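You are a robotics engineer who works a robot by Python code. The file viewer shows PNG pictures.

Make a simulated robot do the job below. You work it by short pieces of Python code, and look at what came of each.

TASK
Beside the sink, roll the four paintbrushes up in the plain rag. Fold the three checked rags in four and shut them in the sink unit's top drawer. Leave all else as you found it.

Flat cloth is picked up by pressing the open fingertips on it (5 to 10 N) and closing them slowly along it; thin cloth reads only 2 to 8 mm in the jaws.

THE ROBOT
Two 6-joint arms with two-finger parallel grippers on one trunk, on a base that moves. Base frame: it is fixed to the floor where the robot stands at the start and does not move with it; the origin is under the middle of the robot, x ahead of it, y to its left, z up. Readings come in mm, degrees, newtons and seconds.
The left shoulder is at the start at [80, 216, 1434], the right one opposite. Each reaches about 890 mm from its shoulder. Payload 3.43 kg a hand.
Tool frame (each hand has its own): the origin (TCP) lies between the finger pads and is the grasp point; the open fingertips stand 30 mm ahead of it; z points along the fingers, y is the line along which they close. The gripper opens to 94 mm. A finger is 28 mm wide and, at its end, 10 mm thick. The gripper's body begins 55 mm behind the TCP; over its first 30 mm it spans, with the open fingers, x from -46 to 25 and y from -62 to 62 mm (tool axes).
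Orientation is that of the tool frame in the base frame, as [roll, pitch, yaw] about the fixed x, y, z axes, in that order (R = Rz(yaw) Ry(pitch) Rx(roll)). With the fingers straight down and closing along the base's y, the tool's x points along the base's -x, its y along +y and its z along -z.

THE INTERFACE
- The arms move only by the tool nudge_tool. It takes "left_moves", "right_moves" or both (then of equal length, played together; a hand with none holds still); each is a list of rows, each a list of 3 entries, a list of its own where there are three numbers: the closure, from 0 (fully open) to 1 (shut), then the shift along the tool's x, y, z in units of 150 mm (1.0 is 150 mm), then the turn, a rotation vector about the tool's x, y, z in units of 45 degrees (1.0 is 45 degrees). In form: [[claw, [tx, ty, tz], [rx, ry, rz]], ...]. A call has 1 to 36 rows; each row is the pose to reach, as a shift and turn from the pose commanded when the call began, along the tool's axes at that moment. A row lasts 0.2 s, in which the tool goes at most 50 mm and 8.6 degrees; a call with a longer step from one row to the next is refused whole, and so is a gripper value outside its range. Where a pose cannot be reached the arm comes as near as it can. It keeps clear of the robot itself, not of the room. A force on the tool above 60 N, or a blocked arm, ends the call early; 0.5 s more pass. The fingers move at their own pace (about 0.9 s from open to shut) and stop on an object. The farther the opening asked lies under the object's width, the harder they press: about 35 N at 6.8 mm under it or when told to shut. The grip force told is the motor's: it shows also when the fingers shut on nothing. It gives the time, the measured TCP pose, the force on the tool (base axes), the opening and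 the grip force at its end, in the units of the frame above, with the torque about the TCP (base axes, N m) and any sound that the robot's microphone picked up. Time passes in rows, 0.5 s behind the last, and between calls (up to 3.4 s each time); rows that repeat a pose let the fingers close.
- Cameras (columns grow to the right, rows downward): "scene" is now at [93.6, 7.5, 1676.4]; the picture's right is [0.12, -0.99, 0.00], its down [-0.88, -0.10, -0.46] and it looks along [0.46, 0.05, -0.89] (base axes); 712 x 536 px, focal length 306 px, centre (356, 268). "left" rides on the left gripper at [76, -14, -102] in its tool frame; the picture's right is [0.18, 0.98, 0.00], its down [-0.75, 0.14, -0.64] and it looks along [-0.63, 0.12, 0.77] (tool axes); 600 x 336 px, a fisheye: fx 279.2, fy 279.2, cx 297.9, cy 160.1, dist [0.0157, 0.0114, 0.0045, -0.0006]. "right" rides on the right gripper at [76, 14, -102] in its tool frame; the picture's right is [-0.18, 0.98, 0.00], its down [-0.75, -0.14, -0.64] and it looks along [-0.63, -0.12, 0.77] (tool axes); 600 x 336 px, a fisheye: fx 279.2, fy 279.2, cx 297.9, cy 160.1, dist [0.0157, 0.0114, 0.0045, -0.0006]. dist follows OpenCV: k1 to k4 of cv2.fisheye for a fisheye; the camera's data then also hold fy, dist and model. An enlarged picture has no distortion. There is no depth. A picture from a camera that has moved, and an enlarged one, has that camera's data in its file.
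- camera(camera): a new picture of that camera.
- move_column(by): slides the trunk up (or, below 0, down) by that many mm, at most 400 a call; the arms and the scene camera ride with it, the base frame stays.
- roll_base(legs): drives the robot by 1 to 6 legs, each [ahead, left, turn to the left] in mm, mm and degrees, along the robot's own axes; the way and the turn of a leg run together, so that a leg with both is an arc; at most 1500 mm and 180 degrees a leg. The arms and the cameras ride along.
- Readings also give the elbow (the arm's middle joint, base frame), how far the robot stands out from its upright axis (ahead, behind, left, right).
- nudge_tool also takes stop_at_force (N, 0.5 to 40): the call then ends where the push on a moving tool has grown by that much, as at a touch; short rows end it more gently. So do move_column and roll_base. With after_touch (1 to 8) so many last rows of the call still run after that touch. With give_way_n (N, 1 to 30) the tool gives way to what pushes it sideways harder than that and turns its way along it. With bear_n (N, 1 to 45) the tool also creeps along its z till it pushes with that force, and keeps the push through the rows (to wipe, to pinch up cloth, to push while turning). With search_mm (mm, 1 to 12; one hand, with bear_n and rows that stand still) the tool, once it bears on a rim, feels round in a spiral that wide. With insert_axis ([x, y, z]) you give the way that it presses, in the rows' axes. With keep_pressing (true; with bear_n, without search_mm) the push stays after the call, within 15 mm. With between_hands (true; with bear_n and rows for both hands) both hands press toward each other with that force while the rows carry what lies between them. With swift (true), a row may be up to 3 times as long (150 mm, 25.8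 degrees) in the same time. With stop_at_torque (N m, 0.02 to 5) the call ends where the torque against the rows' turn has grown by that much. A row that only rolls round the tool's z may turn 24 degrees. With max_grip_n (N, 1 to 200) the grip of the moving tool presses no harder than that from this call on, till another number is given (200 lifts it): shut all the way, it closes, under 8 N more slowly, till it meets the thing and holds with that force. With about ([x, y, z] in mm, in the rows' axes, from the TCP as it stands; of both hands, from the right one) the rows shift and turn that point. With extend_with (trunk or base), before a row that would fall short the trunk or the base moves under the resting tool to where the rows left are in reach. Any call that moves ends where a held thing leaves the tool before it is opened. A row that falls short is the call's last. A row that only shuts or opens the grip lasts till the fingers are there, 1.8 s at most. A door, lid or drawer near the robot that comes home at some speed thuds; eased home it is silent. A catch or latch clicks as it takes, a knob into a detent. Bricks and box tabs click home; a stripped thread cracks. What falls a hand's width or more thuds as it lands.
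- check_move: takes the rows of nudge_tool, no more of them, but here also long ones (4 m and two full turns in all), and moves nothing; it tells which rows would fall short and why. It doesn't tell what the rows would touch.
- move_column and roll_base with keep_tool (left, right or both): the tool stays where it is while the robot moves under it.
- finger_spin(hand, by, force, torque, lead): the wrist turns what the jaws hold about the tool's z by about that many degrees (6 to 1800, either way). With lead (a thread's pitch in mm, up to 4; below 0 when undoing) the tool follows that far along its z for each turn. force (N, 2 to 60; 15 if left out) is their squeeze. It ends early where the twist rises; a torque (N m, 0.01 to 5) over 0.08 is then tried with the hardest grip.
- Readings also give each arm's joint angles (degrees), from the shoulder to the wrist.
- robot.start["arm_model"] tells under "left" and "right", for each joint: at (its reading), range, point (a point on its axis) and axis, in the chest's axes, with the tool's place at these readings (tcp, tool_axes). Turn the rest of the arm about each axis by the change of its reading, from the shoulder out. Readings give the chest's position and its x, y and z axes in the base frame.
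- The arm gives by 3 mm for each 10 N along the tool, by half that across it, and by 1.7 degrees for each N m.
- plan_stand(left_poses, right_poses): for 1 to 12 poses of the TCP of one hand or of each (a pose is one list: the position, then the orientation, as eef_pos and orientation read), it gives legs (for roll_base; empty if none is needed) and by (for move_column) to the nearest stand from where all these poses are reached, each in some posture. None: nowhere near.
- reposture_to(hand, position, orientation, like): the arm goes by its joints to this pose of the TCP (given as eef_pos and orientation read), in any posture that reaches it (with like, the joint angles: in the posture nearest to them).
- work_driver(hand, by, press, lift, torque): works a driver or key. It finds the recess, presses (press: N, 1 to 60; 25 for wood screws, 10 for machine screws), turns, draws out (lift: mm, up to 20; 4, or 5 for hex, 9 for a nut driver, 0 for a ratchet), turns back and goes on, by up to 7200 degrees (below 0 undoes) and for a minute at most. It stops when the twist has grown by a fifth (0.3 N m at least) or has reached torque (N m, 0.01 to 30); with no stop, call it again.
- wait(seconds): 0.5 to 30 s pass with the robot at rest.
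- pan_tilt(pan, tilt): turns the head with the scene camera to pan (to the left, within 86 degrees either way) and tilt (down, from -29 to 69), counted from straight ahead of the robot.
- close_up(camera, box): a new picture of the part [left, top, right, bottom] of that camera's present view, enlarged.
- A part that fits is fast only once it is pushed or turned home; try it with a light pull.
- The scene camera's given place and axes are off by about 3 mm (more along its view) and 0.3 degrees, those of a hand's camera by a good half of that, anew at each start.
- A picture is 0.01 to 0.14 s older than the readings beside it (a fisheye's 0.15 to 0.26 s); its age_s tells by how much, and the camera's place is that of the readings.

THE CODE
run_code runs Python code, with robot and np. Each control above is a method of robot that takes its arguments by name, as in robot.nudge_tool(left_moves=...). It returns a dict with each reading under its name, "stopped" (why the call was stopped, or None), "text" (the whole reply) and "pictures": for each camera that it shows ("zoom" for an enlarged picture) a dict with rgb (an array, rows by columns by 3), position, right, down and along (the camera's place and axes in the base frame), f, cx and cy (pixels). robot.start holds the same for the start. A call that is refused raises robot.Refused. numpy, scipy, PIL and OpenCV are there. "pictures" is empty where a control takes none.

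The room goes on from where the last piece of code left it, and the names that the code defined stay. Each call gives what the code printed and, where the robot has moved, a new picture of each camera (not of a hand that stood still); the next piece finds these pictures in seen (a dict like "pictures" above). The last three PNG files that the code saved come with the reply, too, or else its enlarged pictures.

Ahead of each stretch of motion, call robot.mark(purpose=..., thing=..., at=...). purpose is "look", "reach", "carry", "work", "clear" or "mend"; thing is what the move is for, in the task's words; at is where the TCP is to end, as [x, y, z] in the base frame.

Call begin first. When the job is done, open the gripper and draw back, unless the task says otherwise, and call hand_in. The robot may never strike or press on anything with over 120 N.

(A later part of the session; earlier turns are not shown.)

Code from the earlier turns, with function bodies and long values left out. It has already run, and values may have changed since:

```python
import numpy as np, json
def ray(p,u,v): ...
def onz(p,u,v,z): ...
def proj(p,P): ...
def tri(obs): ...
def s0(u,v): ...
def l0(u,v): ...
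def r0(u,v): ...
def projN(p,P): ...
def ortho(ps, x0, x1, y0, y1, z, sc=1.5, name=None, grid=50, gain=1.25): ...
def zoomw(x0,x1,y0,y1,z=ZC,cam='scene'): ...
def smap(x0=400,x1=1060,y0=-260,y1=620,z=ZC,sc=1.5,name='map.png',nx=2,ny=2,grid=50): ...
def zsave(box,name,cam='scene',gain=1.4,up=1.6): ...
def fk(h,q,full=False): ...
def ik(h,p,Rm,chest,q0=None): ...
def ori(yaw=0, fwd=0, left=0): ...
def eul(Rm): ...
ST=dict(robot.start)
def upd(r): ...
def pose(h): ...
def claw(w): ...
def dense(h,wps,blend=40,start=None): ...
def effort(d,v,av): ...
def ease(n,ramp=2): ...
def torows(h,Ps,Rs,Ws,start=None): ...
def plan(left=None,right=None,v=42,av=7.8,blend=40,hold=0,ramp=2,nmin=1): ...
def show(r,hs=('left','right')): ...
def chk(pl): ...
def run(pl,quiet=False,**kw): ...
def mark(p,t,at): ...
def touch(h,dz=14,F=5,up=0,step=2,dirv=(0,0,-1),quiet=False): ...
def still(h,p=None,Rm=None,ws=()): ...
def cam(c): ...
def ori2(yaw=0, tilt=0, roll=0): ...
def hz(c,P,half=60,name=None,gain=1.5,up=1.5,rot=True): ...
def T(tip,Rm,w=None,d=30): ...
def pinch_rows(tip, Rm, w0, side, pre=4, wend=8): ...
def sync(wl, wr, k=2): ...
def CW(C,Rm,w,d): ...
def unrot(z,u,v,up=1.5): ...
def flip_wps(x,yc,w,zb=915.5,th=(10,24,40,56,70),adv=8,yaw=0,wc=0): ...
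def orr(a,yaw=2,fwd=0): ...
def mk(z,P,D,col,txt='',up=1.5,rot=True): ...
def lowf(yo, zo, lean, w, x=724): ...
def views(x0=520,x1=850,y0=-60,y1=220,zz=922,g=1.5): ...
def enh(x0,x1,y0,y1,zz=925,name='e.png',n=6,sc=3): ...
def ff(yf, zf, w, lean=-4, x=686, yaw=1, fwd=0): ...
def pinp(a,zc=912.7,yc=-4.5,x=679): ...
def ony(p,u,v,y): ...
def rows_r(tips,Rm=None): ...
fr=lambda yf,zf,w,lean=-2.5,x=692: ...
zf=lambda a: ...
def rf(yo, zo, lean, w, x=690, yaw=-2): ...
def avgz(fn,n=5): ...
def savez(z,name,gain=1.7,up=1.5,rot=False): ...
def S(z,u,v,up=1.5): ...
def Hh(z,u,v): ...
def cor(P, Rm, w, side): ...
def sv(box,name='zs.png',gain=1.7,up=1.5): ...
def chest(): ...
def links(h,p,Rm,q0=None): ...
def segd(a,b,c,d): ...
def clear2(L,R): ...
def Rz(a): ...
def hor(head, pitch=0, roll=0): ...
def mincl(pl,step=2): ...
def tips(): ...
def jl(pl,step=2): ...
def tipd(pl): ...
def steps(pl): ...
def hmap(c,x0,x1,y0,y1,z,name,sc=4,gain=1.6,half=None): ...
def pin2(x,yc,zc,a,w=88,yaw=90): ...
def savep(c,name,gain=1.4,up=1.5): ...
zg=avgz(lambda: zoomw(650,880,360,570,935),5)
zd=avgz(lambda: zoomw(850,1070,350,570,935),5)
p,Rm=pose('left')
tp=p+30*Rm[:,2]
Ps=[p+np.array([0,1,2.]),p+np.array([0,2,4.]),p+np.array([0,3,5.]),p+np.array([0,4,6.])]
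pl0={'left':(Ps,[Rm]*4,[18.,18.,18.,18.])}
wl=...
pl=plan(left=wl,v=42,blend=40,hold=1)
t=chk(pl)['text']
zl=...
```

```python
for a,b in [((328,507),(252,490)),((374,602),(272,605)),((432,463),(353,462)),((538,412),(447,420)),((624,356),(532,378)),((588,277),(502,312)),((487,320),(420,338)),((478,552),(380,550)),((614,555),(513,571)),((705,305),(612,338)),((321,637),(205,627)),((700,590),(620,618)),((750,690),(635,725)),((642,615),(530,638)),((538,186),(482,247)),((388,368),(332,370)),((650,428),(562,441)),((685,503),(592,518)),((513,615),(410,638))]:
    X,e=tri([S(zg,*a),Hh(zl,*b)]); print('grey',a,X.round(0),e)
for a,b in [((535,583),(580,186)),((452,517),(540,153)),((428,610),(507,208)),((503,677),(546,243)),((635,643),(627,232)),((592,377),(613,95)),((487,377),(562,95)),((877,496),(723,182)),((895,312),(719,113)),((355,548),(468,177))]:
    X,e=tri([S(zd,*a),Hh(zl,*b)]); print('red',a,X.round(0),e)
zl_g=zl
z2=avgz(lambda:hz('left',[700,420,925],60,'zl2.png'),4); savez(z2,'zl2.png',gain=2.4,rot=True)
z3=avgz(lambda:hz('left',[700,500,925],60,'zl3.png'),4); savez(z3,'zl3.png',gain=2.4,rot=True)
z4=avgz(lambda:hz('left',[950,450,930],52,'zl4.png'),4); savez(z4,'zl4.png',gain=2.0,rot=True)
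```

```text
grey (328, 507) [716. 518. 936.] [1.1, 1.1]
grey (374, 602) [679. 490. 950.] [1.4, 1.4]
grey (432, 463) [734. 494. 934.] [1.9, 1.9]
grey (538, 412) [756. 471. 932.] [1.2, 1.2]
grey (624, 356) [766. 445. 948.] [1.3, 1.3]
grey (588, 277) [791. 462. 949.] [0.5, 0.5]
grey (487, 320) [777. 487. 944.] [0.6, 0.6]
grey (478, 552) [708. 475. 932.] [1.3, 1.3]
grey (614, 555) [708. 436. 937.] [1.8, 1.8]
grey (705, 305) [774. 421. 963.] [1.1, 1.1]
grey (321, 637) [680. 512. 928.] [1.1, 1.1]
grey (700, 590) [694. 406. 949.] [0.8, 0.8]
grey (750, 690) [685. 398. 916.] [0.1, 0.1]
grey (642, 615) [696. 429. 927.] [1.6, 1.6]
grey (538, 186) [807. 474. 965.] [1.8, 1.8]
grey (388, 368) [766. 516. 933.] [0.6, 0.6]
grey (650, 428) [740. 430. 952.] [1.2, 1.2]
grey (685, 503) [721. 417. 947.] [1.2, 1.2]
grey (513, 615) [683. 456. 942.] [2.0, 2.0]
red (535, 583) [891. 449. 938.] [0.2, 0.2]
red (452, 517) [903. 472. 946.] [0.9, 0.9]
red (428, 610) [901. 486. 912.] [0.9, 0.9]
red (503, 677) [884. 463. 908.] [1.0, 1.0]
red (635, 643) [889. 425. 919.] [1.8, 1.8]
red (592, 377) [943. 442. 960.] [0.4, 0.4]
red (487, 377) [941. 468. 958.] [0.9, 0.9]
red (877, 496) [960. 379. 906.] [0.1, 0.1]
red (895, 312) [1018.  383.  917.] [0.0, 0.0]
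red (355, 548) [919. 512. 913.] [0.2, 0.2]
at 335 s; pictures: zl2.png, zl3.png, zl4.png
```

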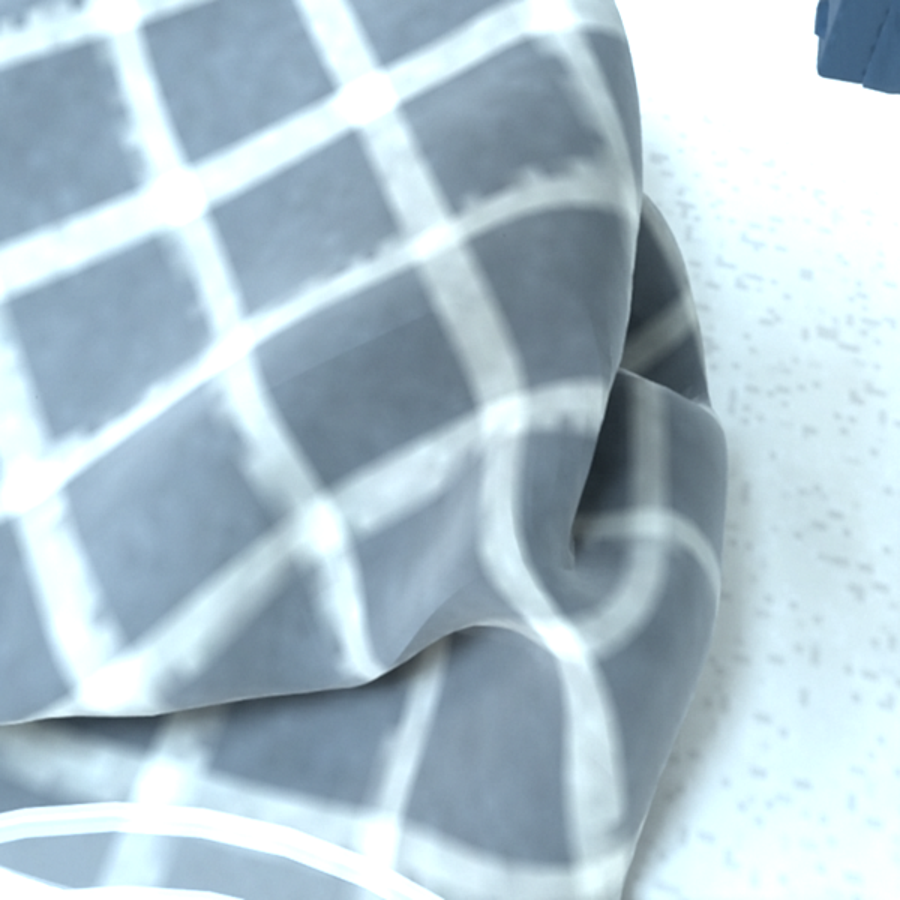

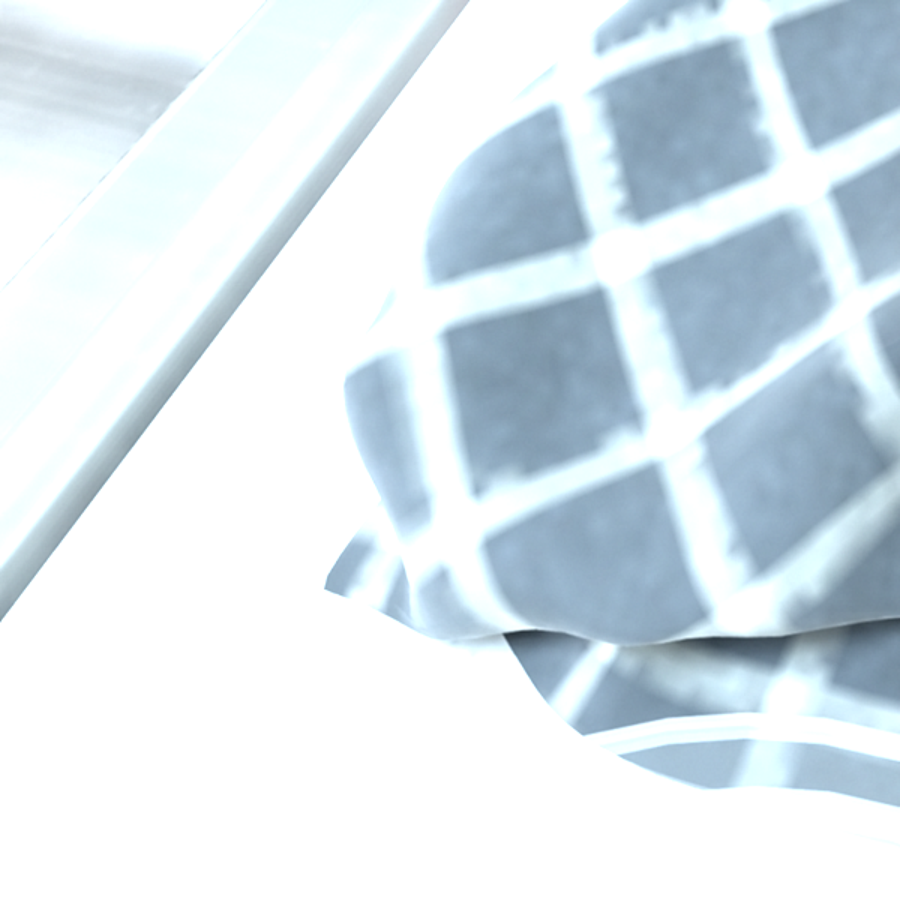

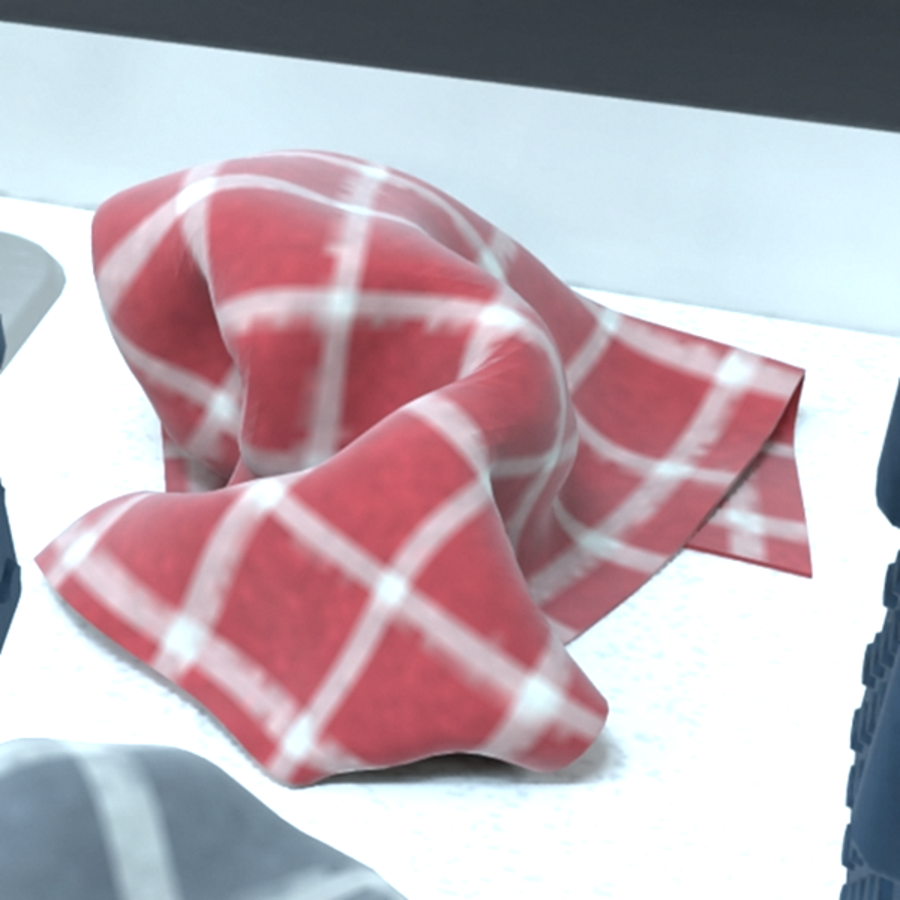

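```python
zl=zl_g
for a,b in [((672,240),(572,292)),((592,180),(512,244)),((738,278),(630,318))]:
    X,e=tri([S(zg,*a),Hh(zl,*b)]); print('grey',a,X.round(0),e)
# silhouette of the far ridge on z=962 in both views
for u,v in [(500,186),(592,180),(630,210),(672,232),(705,258),(738,278),(757,310)]: print('S',np.round(onz(zg,u/1.5,v/1.5,962)))
for u,v in [(440,243),(512,244),(545,268),(575,288),(605,305),(630,318),(645,345)]: print('H',np.round(onz(zl,*unrot(zl,u,v),962)))
```

```text
grey (672, 240) [800. 438. 956.] [1.0, 1.0]
grey (592, 180) [816. 464. 959.] [0.4, 0.4]
grey (738, 278) [787. 416. 960.] [0.5, 0.5]
S [810. 488. 962.]
S [815. 463. 962.]
S [806. 450. 962.]
S [800. 437. 962.]
S [792. 426. 962.]
S [786. 415. 962.]
S [776. 408. 962.]
H [807. 489. 962.]
H [813. 463. 962.]
H [803. 448. 962.]
H [795. 436. 962.]
H [789. 425. 962.]
H [784. 415. 962.]
H [773. 409. 962.]
at 335 s; pictures: none, as the robot has not moved
```

```python
G=np.array([797,442,937.]); Rg=ori(58,6,0)
wl=[T((775,440,1022),ori(45,14,0),52),T(G+[-4,0,42],ori(58,8,0),50),T(G,Rg,50)]
pl=plan(left=wl,v=30,blend=25)
P,RR,W=pl['left']
for w in [40,30,20,10,0,0]: P.append(P[-1]); RR.append(RR[-1]); W.append(float(w))
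t=chk(pl)['text']; print(len(P),t); steps(pl); print(jl(pl))
if 'every row' in t:
    mark('reach','checked rag (grey)',wl[-1][0])
    r=run(pl,max_grip_n=22)
    zl=hz('left',G,110,'zl.png',gain=1.8)
```

```text
17 every row is in reach
left max step 25.7 deg 7.5
left [(114, 5, -112, -10, 0), (106, 4, -109, 3, 0), (98, 3, -107, 18, 0), (88, 3, -103, 32, 0), (72, 1, -98, 44, 0), (63, 1, -93, 44, 0), (63, 1, -93, 44, 0), (63, 1, -93, 44, 0), (63, 1, -93, 44, 0), (63, 1, -93, 44, 0)]
None
 left: p=[793.9 441.8 967.4] z_axis=[ 11.  -0. -99.] y_axis=[-85.  52.  -9.] F=[-0.5, -1.3, -0.4] w=2.0 g=21.7 q=[ 13.  35.   0.  64.   2. -93.  45.]
  > left joints allow a turn about the tool's z of: [210.0, -120.0]
at 341 s; pictures: scene, left, zl.png
```

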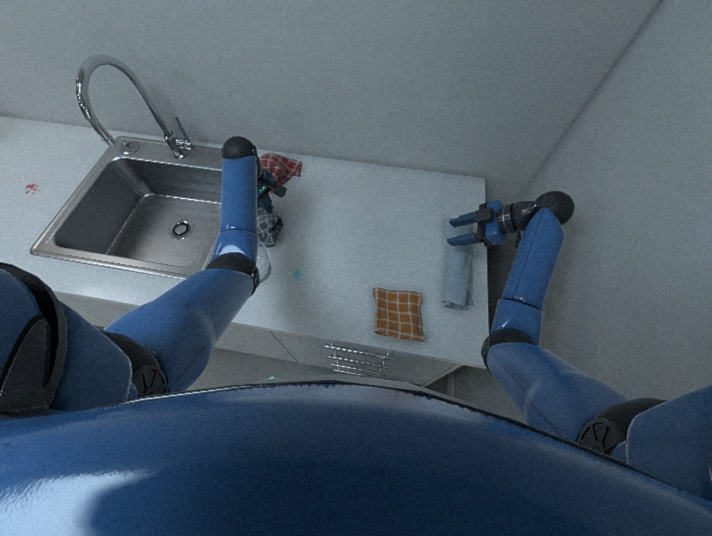

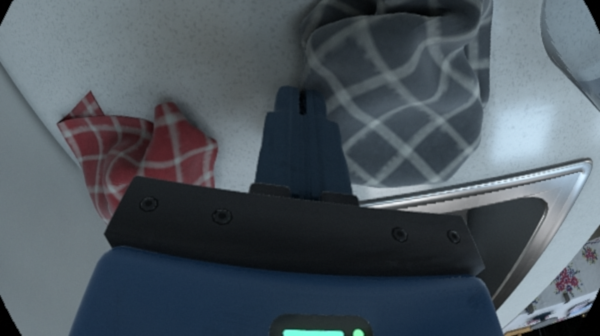

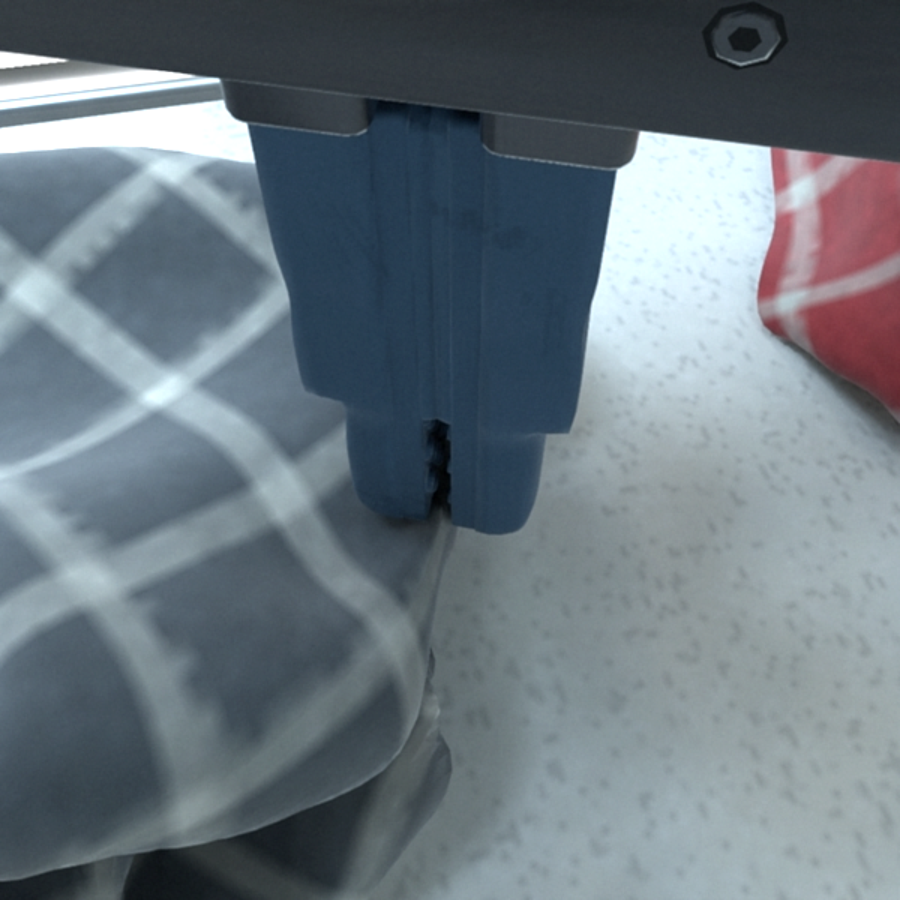

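```python
wl=[T((800,438,1010),ori(58,15,0),0),T((802,395,1120),ori(62,34,0),0),T((792,260,1235),ori(68,54,0),0),T((780,120,1275),ori(72,62,0),0)]
wr=[T((700,-80,1050),ori(60,30,35),40),T((665,-45,1085),hor(50,24),36)]
pl=plan(left=wl,right=wr,v=30,blend=40,hold=2)
t=chk(pl)['text']; print(len(pl['left'][0]),t); steps(pl); jl(pl); print(mincl(pl))
```

```text
21 every row is in reach
left max step 28.8 deg 5.0
right max step 8.2 deg 3.3
left [(67, 1, -94, 45, 0), (81, 3, -98, 45, 0), (94, 5, -100, 49, 0), (106, 5, -99, 54, 0), (114, 3, -99, 60, 0), (120, 0, -97, 66, 0), (124, -6, -95, 71, 0), (125, -13, -94, 77, 0), (123, -21, -92, 83, 0), (121, -25, -90, 86, 0), (121, -25, -90, 86, 0), (121, -25, -90, 86, 0)]
right [(88, 47, -106, -86, 0), (93, 47, -104, -80, 0), (99, 45, -101, -73, 0), (105, 43, -99, -66, 0), (110, 41, -96, -60, 0), (115, 37, -94, -53, 0), (118, 41, -91, -51, 0), (119, 47, -88, -52, 0), (120, 54, -84, -54, 0), (120, 58, -82, -56, 0), (120, 58, -82, -56, 0), (120, 58, -82, -56, 0)]
([321, 321, 321, 321, 321, 321, 287, 244, 203, 183, 183, 183], array([-30.,  28.,   0., 122., -26., -91.,  86.]), array([ 17.,  -4.,   0., 121.,  58., -83., -56.]))
at 341 s; pictures: scene
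```

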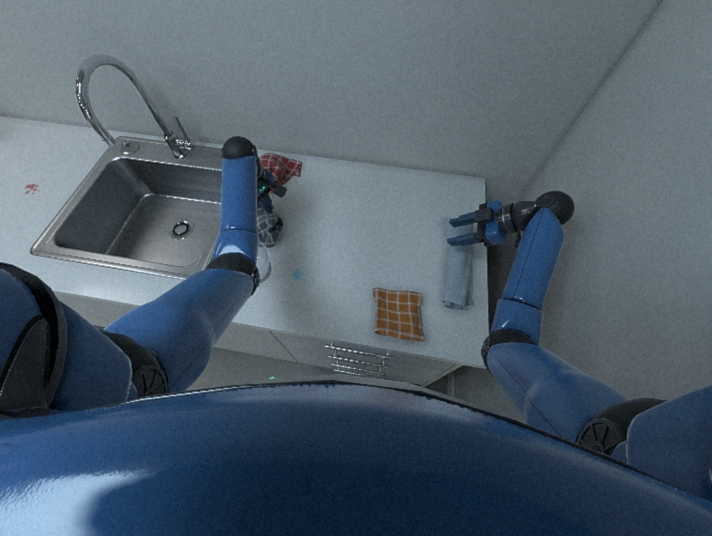

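```python
mark('carry','checked rag (grey)',wl[-1][0])
r=run(pl)
zs=sv([660,900,0,240,980,1280],'zs.png')
zr=hz('right',[780,120,1120],160,'zr.png',gain=1.7,rot=False)
```

```text
left: p=[ 752.7  119.8 1288.9] z_axis=[ 88.  -0. -47.] y_axis=[-45.  31. -84.] F=[-0.7, -2.3, 0.7] w=2.0 g=21.7 q=[-30.  28.   0. 122. -26. -91.  86.]
 right: p=[ 646.7  -65.8 1097.8] z_axis=[ 59.  70. -40.] y_axis=[-77.  64.  -0.] F=[-0.4, -0.8, -0.7] w=37.8 g=0.0 q=[ 17.  -4.   0. 121.  58. -82. -56.]
  > left joints allow a turn about the tool's z of: [250.0, -80.0]
  > right joints allow a turn about the tool's z of: [220.0, -110.0]
at 346 s; pictures: scene, right, left, zs.png, zr.png
```

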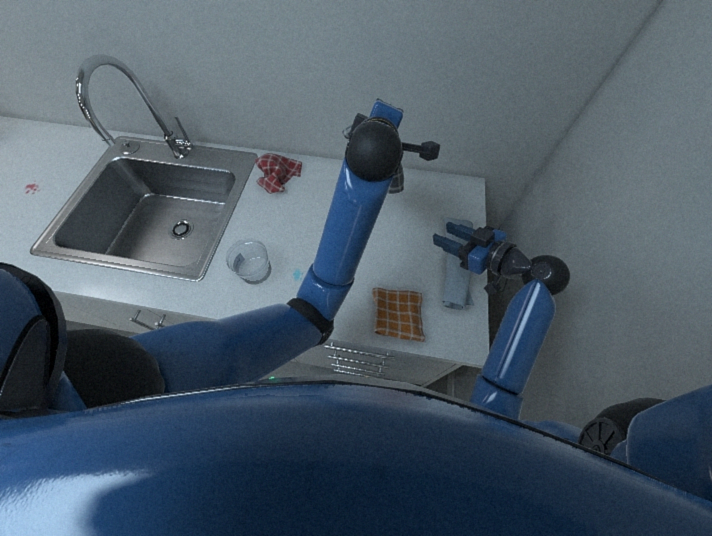

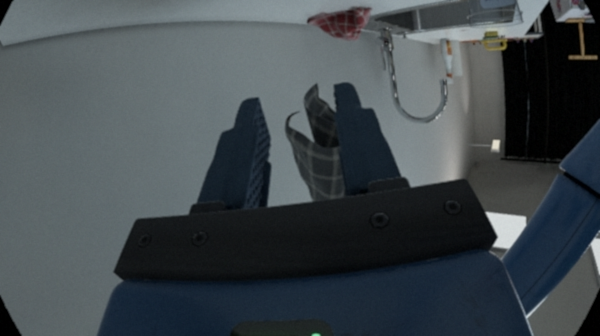

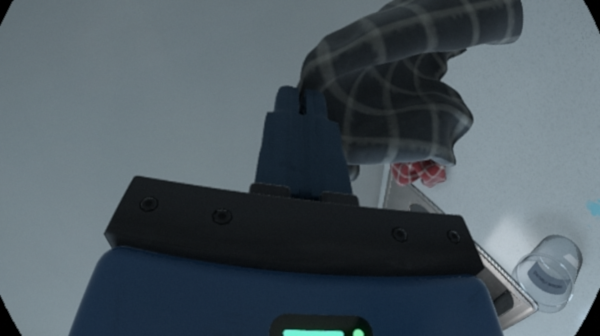

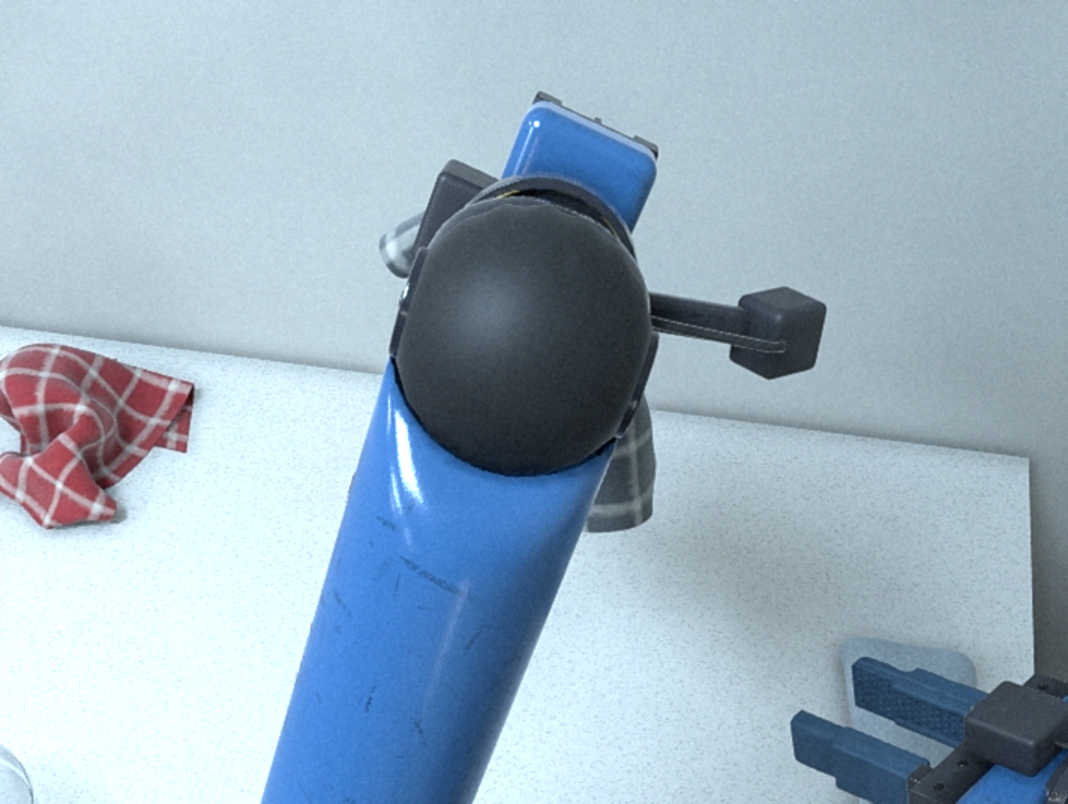

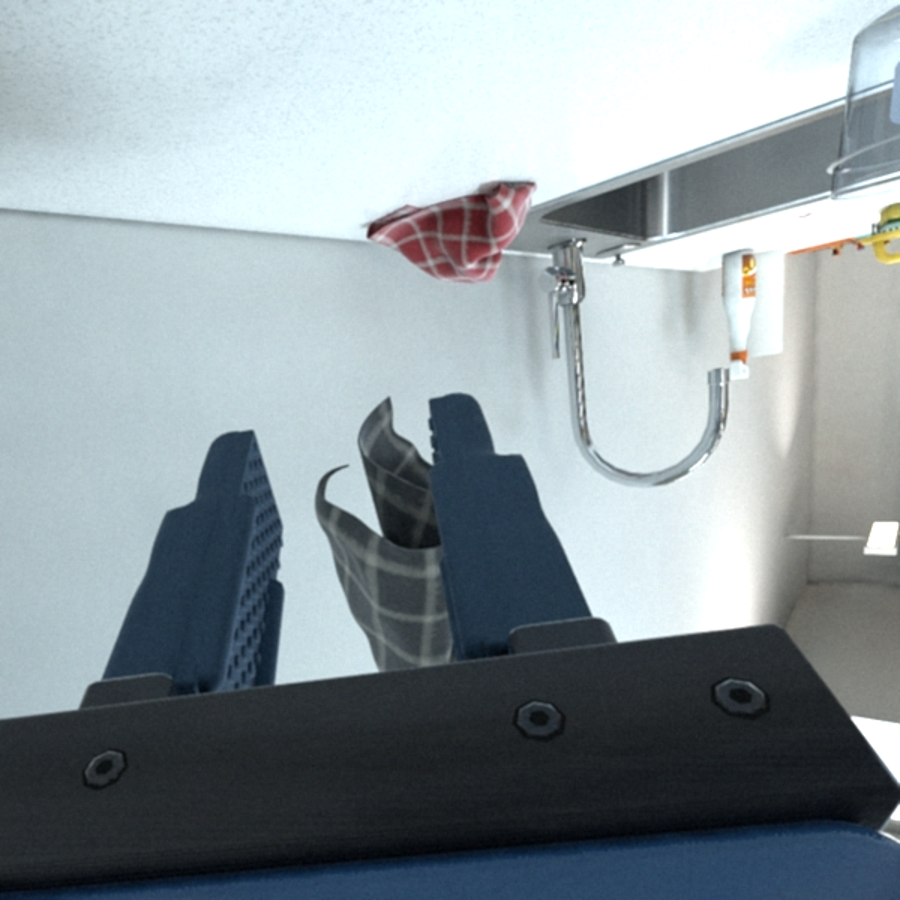

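```python
def hzb(c,box,name,gain=2.5,n=4,rot=False):
    z=avgz(lambda: robot.close_up(camera=c,box=[int(b) for b in box])['pictures']['zoom'],n); savez(z,name,gain=gain,rot=rot); return z
zr=hzb('right',[255,70,395,210],'zr.png',3.0,rot=True)
zl=hzb('left',[290,0,540,200],'zl.png',3.0)
print(zr['rgb'].shape,zl['rgb'].shape)
```

```text
(600, 600, 3) (600, 600, 3)
at 347 s; pictures: zr.png, zl.png
```

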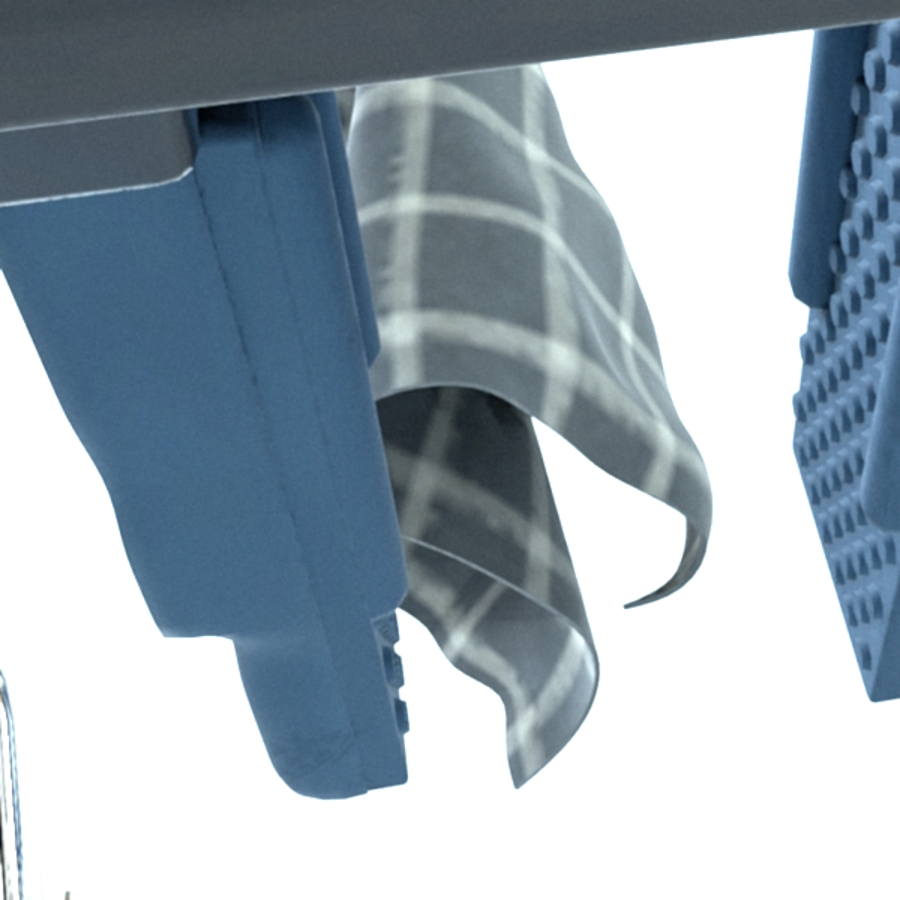

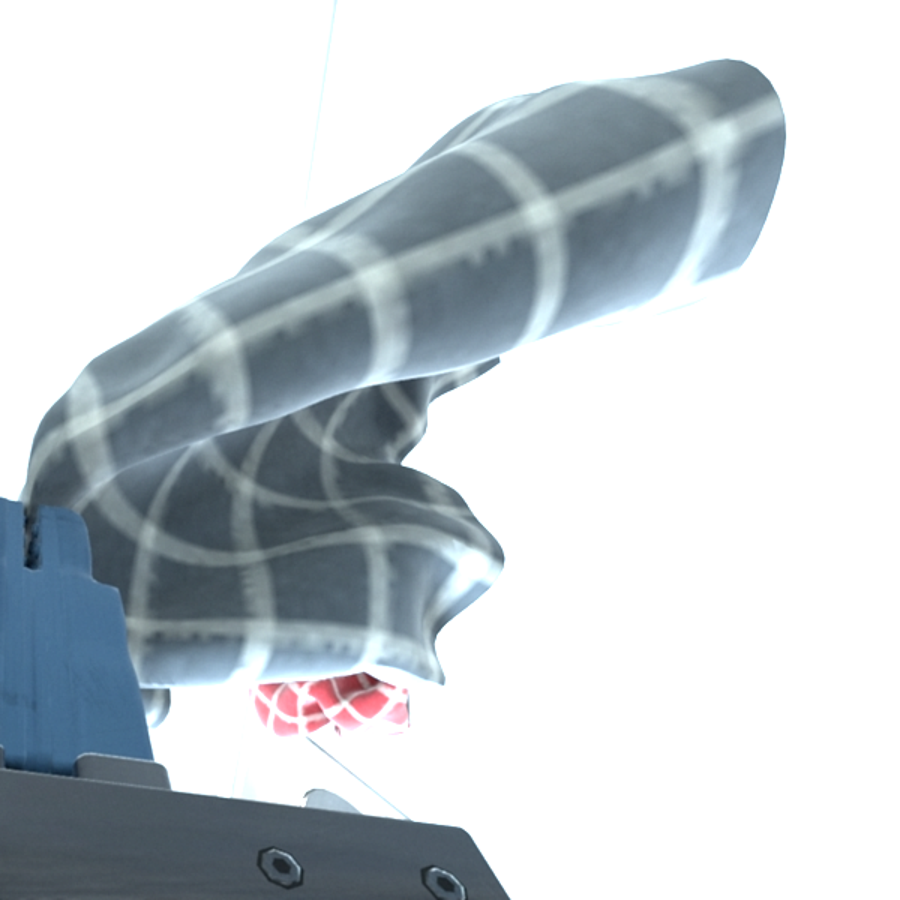

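```python
for nm,a in [('P1',(625,607)),('P2',(517,787))]:
    for b in [(500,360),(443,683)]:
        X,e=tri([Hh(zr,*a),S(zl,*b)]); print(nm,b,X.round(0),e)
for a,b in [((400,325),(712,138)),((410,205),(540,215)),((418,92),(378,275)),((562,360),(600,85)),((552,235),(470,150))]:
    X,e=tri([Hh(zr,*a),S(zl,*b)]); print(a,b,X.round(0),e)
print(zr['position'],zl['position'])
zs=avgz(lambda: sv([720,860,40,200,1050,1180],'zs.png'),3); savez(zs,'zs.png',gain=2.2)
for nm,a in [('P1',(625,607)),('P2',(517,787))]:
    o,d=ray(*Hh(zr,*a)); print(nm,[np.round(o+d*t) for t in (250,280,310,340,370,400)])
o,d=ray(*S(zl,443,683)); print('P3',[np.round(o+d*t) for t in (200,230,260,290,320,350)])
```

```text
P1 (500, 360) [ 797.  107. 1103.] [15.1, 15.1]
P1 (443, 683) [ 795.  167. 1123.] [60.7, 60.7]
P2 (500, 360) [ 801.  128. 1074.] [1.7, 1.7]
P2 (443, 683) [ 811.  216. 1083.] [48.6, 48.6]
(400, 325) (712, 138) [ 732.   62. 1151.] [1.8, 1.8]
(410, 205) (540, 215) [ 743.   69. 1177.] [1.2, 1.2]
(418, 92) (378, 275) [ 754.   74. 1204.] [1.4, 1.4]
(562, 360) (600, 85) [ 759.   53. 1143.] [0.9, 0.9]
(552, 235) (470, 150) [ 766.   59. 1169.] [0.1, 0.1]
[ 556.  -152.9 1068.9] [ 657.5   42.7 1329. ]
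P1 [array([ 733.,   22., 1094.]), array([ 754.,   43., 1097.]), array([ 775.,   64., 1100.]), array([ 796.,   85., 1103.]), array([ 817.,  106., 1106.]), array([ 839.,  127., 1109.])]
P2 [array([ 719.,   36., 1072.]), array([ 739.,   59., 1072.]), array([ 758.,   82., 1072.]), array([ 778.,  105., 1073.]), array([ 798.,  127., 1073.]), array([ 817.,  150., 1073.])]
P3 [array([ 728.,  165., 1187.]), array([ 738.,  183., 1166.]), array([ 749.,  202., 1144.]), array([ 759.,  220., 1123.]), array([ 770.,  238., 1102.]), array([ 780.,  257., 1081.])]
at 347 s; pictures: zs.png
```

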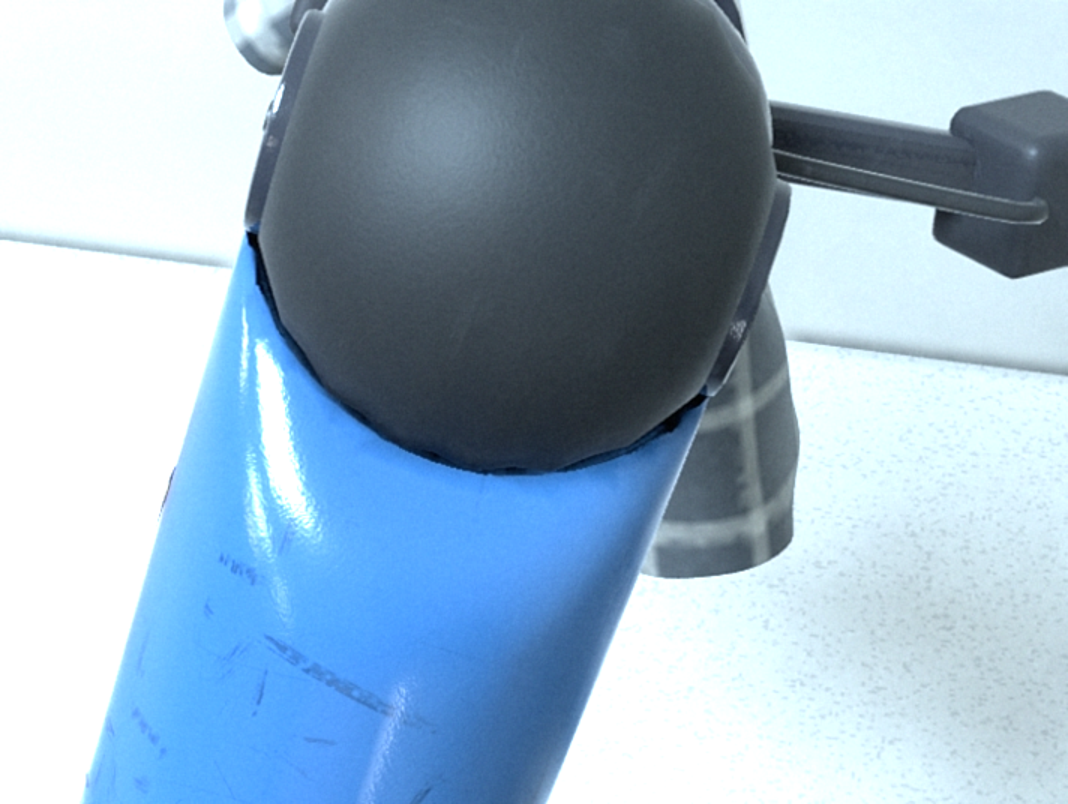

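```python
def onray(z,u,v,Q,L,far=True):
    o,d=ray(*Hh(z,u,v)); t0=(Q-o)@d; h=np.linalg.norm(o+t0*d-Q)
    s=np.sqrt(max(L*L-h*h,0)); return o+(t0+(s if far else -s))*d,round(h,1)
Q1=np.array([759,53,1143.])
Q2,h=onray(zr,662,440,Q1,30); print(Q2.round(),h)
E2,h=onray(zr,655,495,Q2,13); print(E2.round(),h)
for L in (34,38,42): print(L,onray(zr,625,607,E2,L))
zr2=hzb('right',[262,100,322,160],'zr2.png',3.2,n=6,rot=True)
def frame(f,n):
    f=np.array(f,float); f/=np.linalg.norm(f); n=np.array(n,float); n-=f*(n@f); n/=np.linalg.norm(n)
    return np.stack([np.cross(n,f),n,f],1)
```

```text
[ 786.   58. 1130.] 22.3
[ 790.   66. 1122.] 10.4
34 (array([ 803.6,   92.6, 1104.4]), np.float64(22.0))
38 (array([ 807.2,   96.1, 1104.9]), np.float64(22.0))
42 (array([ 810.6,   99.5, 1105.4]), np.float64(22.0))
at 347 s; pictures: zr2.png
```

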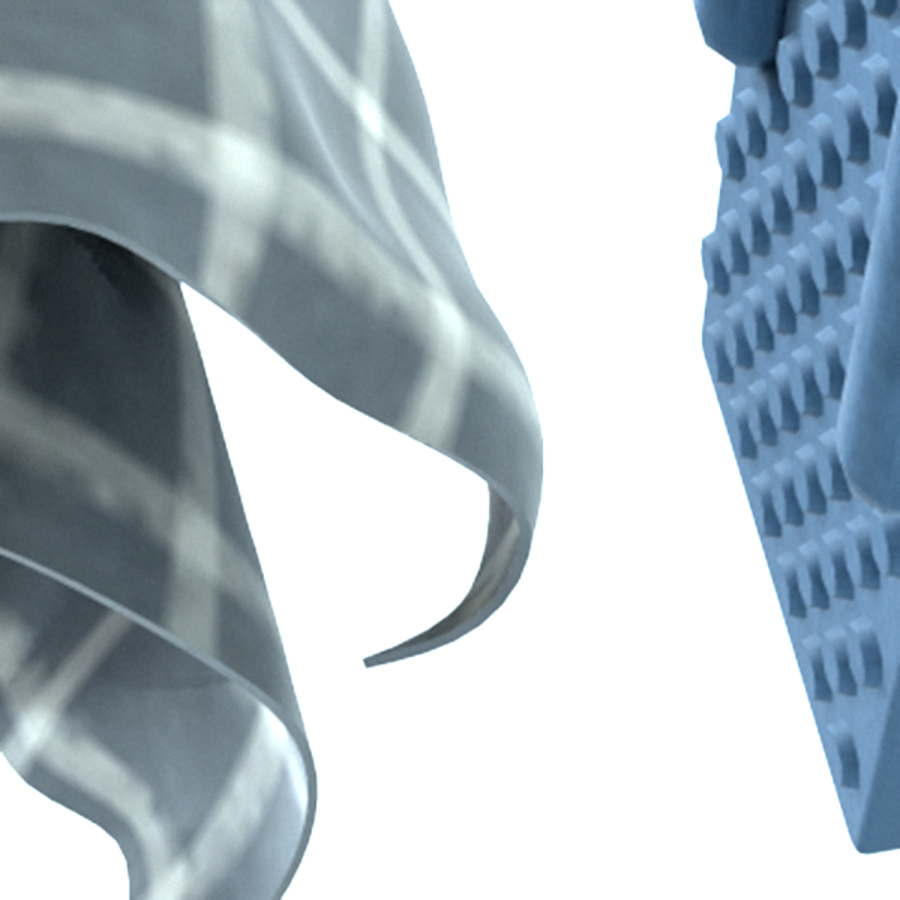

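```python
def dirs(head):
    a=np.array([np.cos(np.radians(head)),np.sin(np.radians(head)),0]); r_=np.array([a[1],-a[0],0]); return r_,np.array([0,0,1.]),a
r_,u_,a_=dirs(45)
ro=np.radians(25); ph=np.radians(52)
n_=-np.cos(ro)*r_+np.sin(ro)*u_; t_=np.sin(ro)*r_+np.cos(ro)*u_; f_=np.cos(ph)*t_+np.sin(ph)*a_
P1=np.array([805,94,1105.]); dL=np.array([-10,0,95.])
Gt=P1+dL+10*r_+17*u_+7*a_
pL,RL=pose('left')
for sg in (1,-1):
    Rr=frame(f_,sg*n_)
    for back in (75,0):
        p=T(Gt-back*f_,Rr)[0]
        q0=np.array(ST['right_joint angles'],float)
        if sg<0: q0[6]+=-150
        q,e,Lr=links('right',p,Rr,q0); ql,el,Ll=links('left',pL+dL,RL)
        print(sg,back,np.round(q),round(e),'cam',np.round(p+Rr@[76,14,-102]),'wrist',np.round(Lr[2][0]),'elbow',np.round(Lr[1][0]),'clear',round(clear2(Ll,Lr)),np.round(ql),round(el))
for Rm in [ori(90,60,0),ori(-90,60,0),ori(90,60,20),ori(-90,60,20)]:
    q,e,Lr=links('right',T((790,60,1290),Rm)[0],Rm); print(np.round(q),round(e))
print([ (j['range']) for j in robot.start['arm_model']['right']['joints']] if 'joints' in robot.start['arm_model']['right'] else robot.start['arm_model']['right'].keys())
```

```text
1 75 [ -15.    1.    0.   91.  162.  -34. -128.] 0 cam [ 660.   75. 1053.] wrist [ 577.  -24. 1044.] elbow [ 270. -106. 1072.] clear 159 [ -30.   41.    0.  124.  -27. -105.   80.] 0
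1 0 [ -17.   10.    0.   87.  162.  -28. -128.] 0 cam [ 715.  103. 1095.] wrist [ 633.    4. 1086.] elbow [ 327.  -88. 1084.] clear 116 [ -30.   41.    0.  124.  -27. -105.   80.] 0
-1 75 [ -15.    1.    0.   91.  -18.   34. -128.] 0 cam [ 647.  -45. 1150.] wrist [ 577.  -24. 1044.] elbow [ 269. -106. 1072.] clear 159 [ -30.   41.    0.  124.  -27. -105.   80.] 0
-1 0 [ -17.   10.    0.   87.  -18.   28. -128.] 0 cam [ 703.  -17. 1192.] wrist [ 633.    4. 1086.] elbow [ 327.  -88. 1084.] clear 116 [ -30.   41.    0.  124.  -27. -105.   80.] 0
[-26.  31.   0. 121. -23. -95. -78.] 0
[-26.  31.   0. 121. -23. -95. 102.] 0
[-21.  29.   0. 125.  -9. -92. -63.] 0
[-21.  29.   0. 125.  -9. -92. 117.] 0
dict_keys(['at', 'range', 'point', 'axis', 'slides', 'tcp', 'tool_axes'])
at 347 s; pictures: none, as the robot has not moved
```

```python
print(robot.start['arm_model']['right']['range'])
Rr=frame(f_,n_)
wl=[(pL+dL,RL,0)]
wr=[T((700,5,1120),frame([0.72,0.69,0.05],[-0.69,0.72,0.1]),38),T(Gt-78*f_,Rr,38)]
pl=plan(left=wl,right=wr,v=30,av=6,blend=30,hold=3)
t=chk(pl)['text']; print(len(pl['left'][0]),t); steps(pl); jl(pl); print(mincl(pl))
```

```text
[[-107.0, 107.0], [-66.0, 124.0], [0.0, 0.0], [2.0, 147.0], [-164.0, 164.0], [-115.0, 115.0], [-172.0, 172.0]]
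16 every row is in reach
left max step 8.4 deg 0.0
right max step 13.7 deg 6.0
left [(122, -25, -91, 86, 0), (122, -25, -94, 85, 0), (123, -25, -96, 83, 0), (123, -26, -98, 82, 0), (123, -26, -101, 81, 0), (123, -26, -103, 80, 0), (123, -27, -104, 79, 0), (123, -27, -104, 79, 0), (123, -27, -104, 79, 0)]
right [(120, 59, -80, -56, 0), (117, 67, -68, -59, 0), (113, 79, -55, -66, 0), (107, 93, -43, -75, 0), (102, 115, -35, -90, 0), (95, 144, -32, -114, 0), (91, 162, -34, -128, 0), (91, 162, -34, -128, 0), (91, 162, -34, -128, 0)]
([183, 186, 192, 184, 172, 164, 161, 161, 161], array([ -30.,   41.,    0.,  124.,  -27., -105.,   80.]), array([ -15.,    0.,    0.,   91.,  162.,  -34., -128.]))
at 347 s; pictures: scene
```

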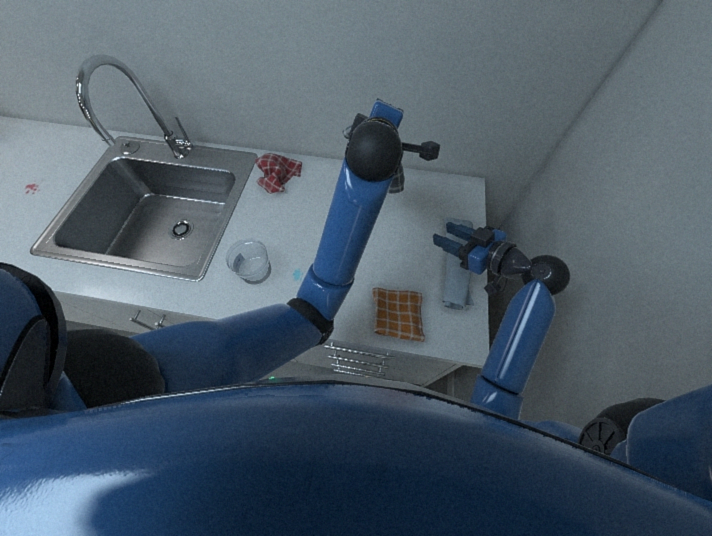

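```python
ro=np.radians(19); ph=np.radians(54)
n_=-np.cos(ro)*r_+np.sin(ro)*u_; t_=np.sin(ro)*r_+np.cos(ro)*u_; f_=np.cos(ph)*t_+np.sin(ph)*a_
Rr=frame(f_,n_)
wr=[T((700,5,1120),frame([0.70,0.71,0.05],[-0.71,0.70,0.08]),38),T(Gt-80*f_,Rr,38)]
pl=plan(left=wl,right=wr,v=30,av=6,blend=30,hold=3)
t=chk(pl)['text']; print(len(pl['left'][0]),t); jl(pl)
zr_a=zr; zl_a=zl; pL_a=pL.copy()
if 'every row' in t:
    mark('reach','checked rag (grey), a corner',wr[-1][0])
    r=run(pl)
    zr=avgz(lambda:hz('right',P1+dL,95,'zr.png'),3); savez(zr,'zr.png',gain=2.4,rot=True)
    print(unrot(zr,0,0),[(599-c)*1.5 for c in proj(zr,P1+dL)])
```

```text
16 every row is in reach
left [(122, -25, -91, 86, 0), (122, -25, -94, 85, 0), (123, -25, -96, 83, 0), (123, -26, -98, 82, 0), (123, -26, -101, 81, 0), (123, -26, -103, 80, 0), (123, -27, -104, 79, 0), (123, -27, -104, 79, 0), (123, -27, -104, 79, 0)]
right [(120, 59, -80, -56, 0), (117, 67, -69, -60, 0), (112, 78, -58, -67, 0), (107, 92, -47, -76, 0), (101, 111, -39, -89, 0), (94, 136, -36, -109, 0), (90, 151, -37, -122, 0), (90, 151, -37, -122, 0), (90, 151, -37, -122, 0)]
 left: p=[ 742.3  119.5 1383.9] z_axis=[ 88.  -0. -47.] y_axis=[-45.  31. -84.] F=[-1.5, -3.4, 1.8] w=2.0 g=21.5 q=[ -30.   41.    0.  124.  -27. -105.   80.]
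 right: p=[ 729.6   43.8 1155.5] z_axis=[71. 44. 55.] y_axis=[-67.  67.  33.] F=[-0.1, -3.0, -1.7] w=37.8 g=0.0 q=[ -11.    1.    0.   90.  151.  -37. -122.]
  > left joints allow a turn about the tool's z of: [250.0, -90.0]
  > right joints allow a turn about the tool's z of: [290.0, -50.0]
(599.0, 599.0) [np.float64(451.3836724373489), np.float64(411.39267189111695)]
at 351 s; pictures: scene, right, left, zr.png
```

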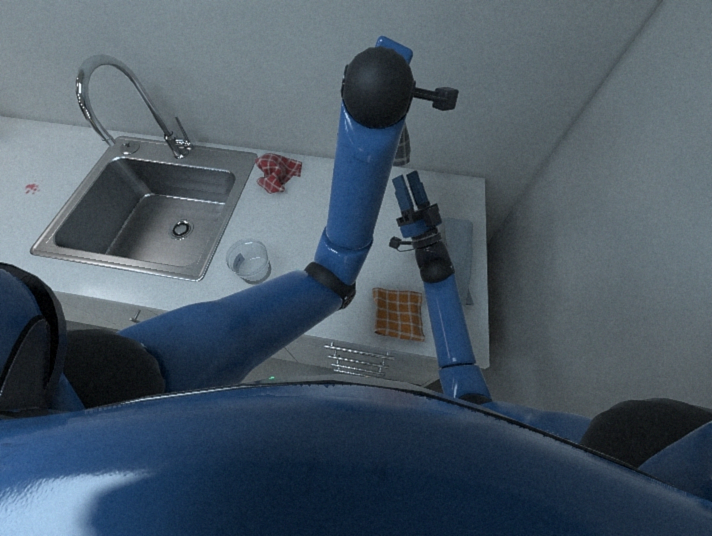

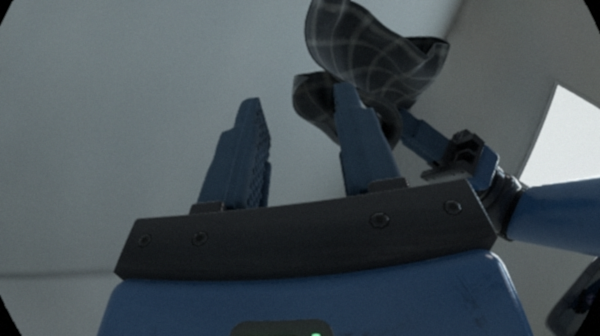

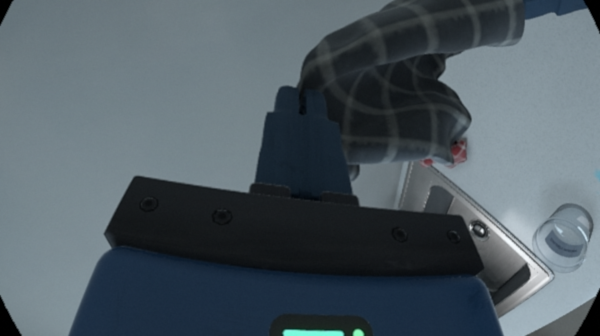

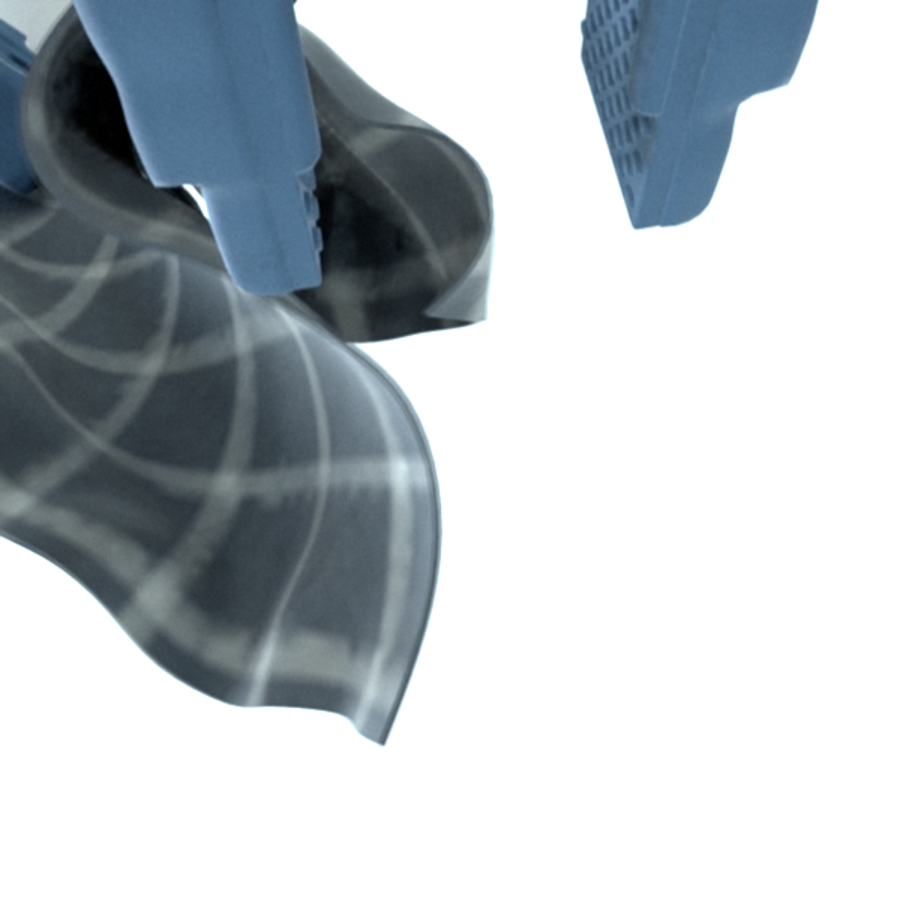

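```python
sh=pose('left')[0]-pL_a
def shifted(z,d): z=dict(z); z['position']=np.array(z['position'])+d; return z
za=shifted(zr_a,sh)
zb=avgz(lambda:hz('right',P1+dL+[0,-5,10],42,'zb.png'),5); savez(zb,'zb.png',gain=3.2,rot=True)
for nm,a,b in [('P1',(625,607),(424,313)),('P2',(517,787),(385,744)),('E2',(655,495),(437,131))]:
    X,e=tri([Hh(za,*a),Hh(zr,*b)]); print(nm,X.round(0),e)
print(sh)
```

```text
P1 [ 779.   81. 1198.] [1.6, 1.6]
P2 [ 790.  130. 1168.] [0.1, 0.1]
E2 [ 770.   56. 1214.] [0.6, 0.6]
[-10.4  -0.3  95. ]
at 351 s; pictures: zb.png
```

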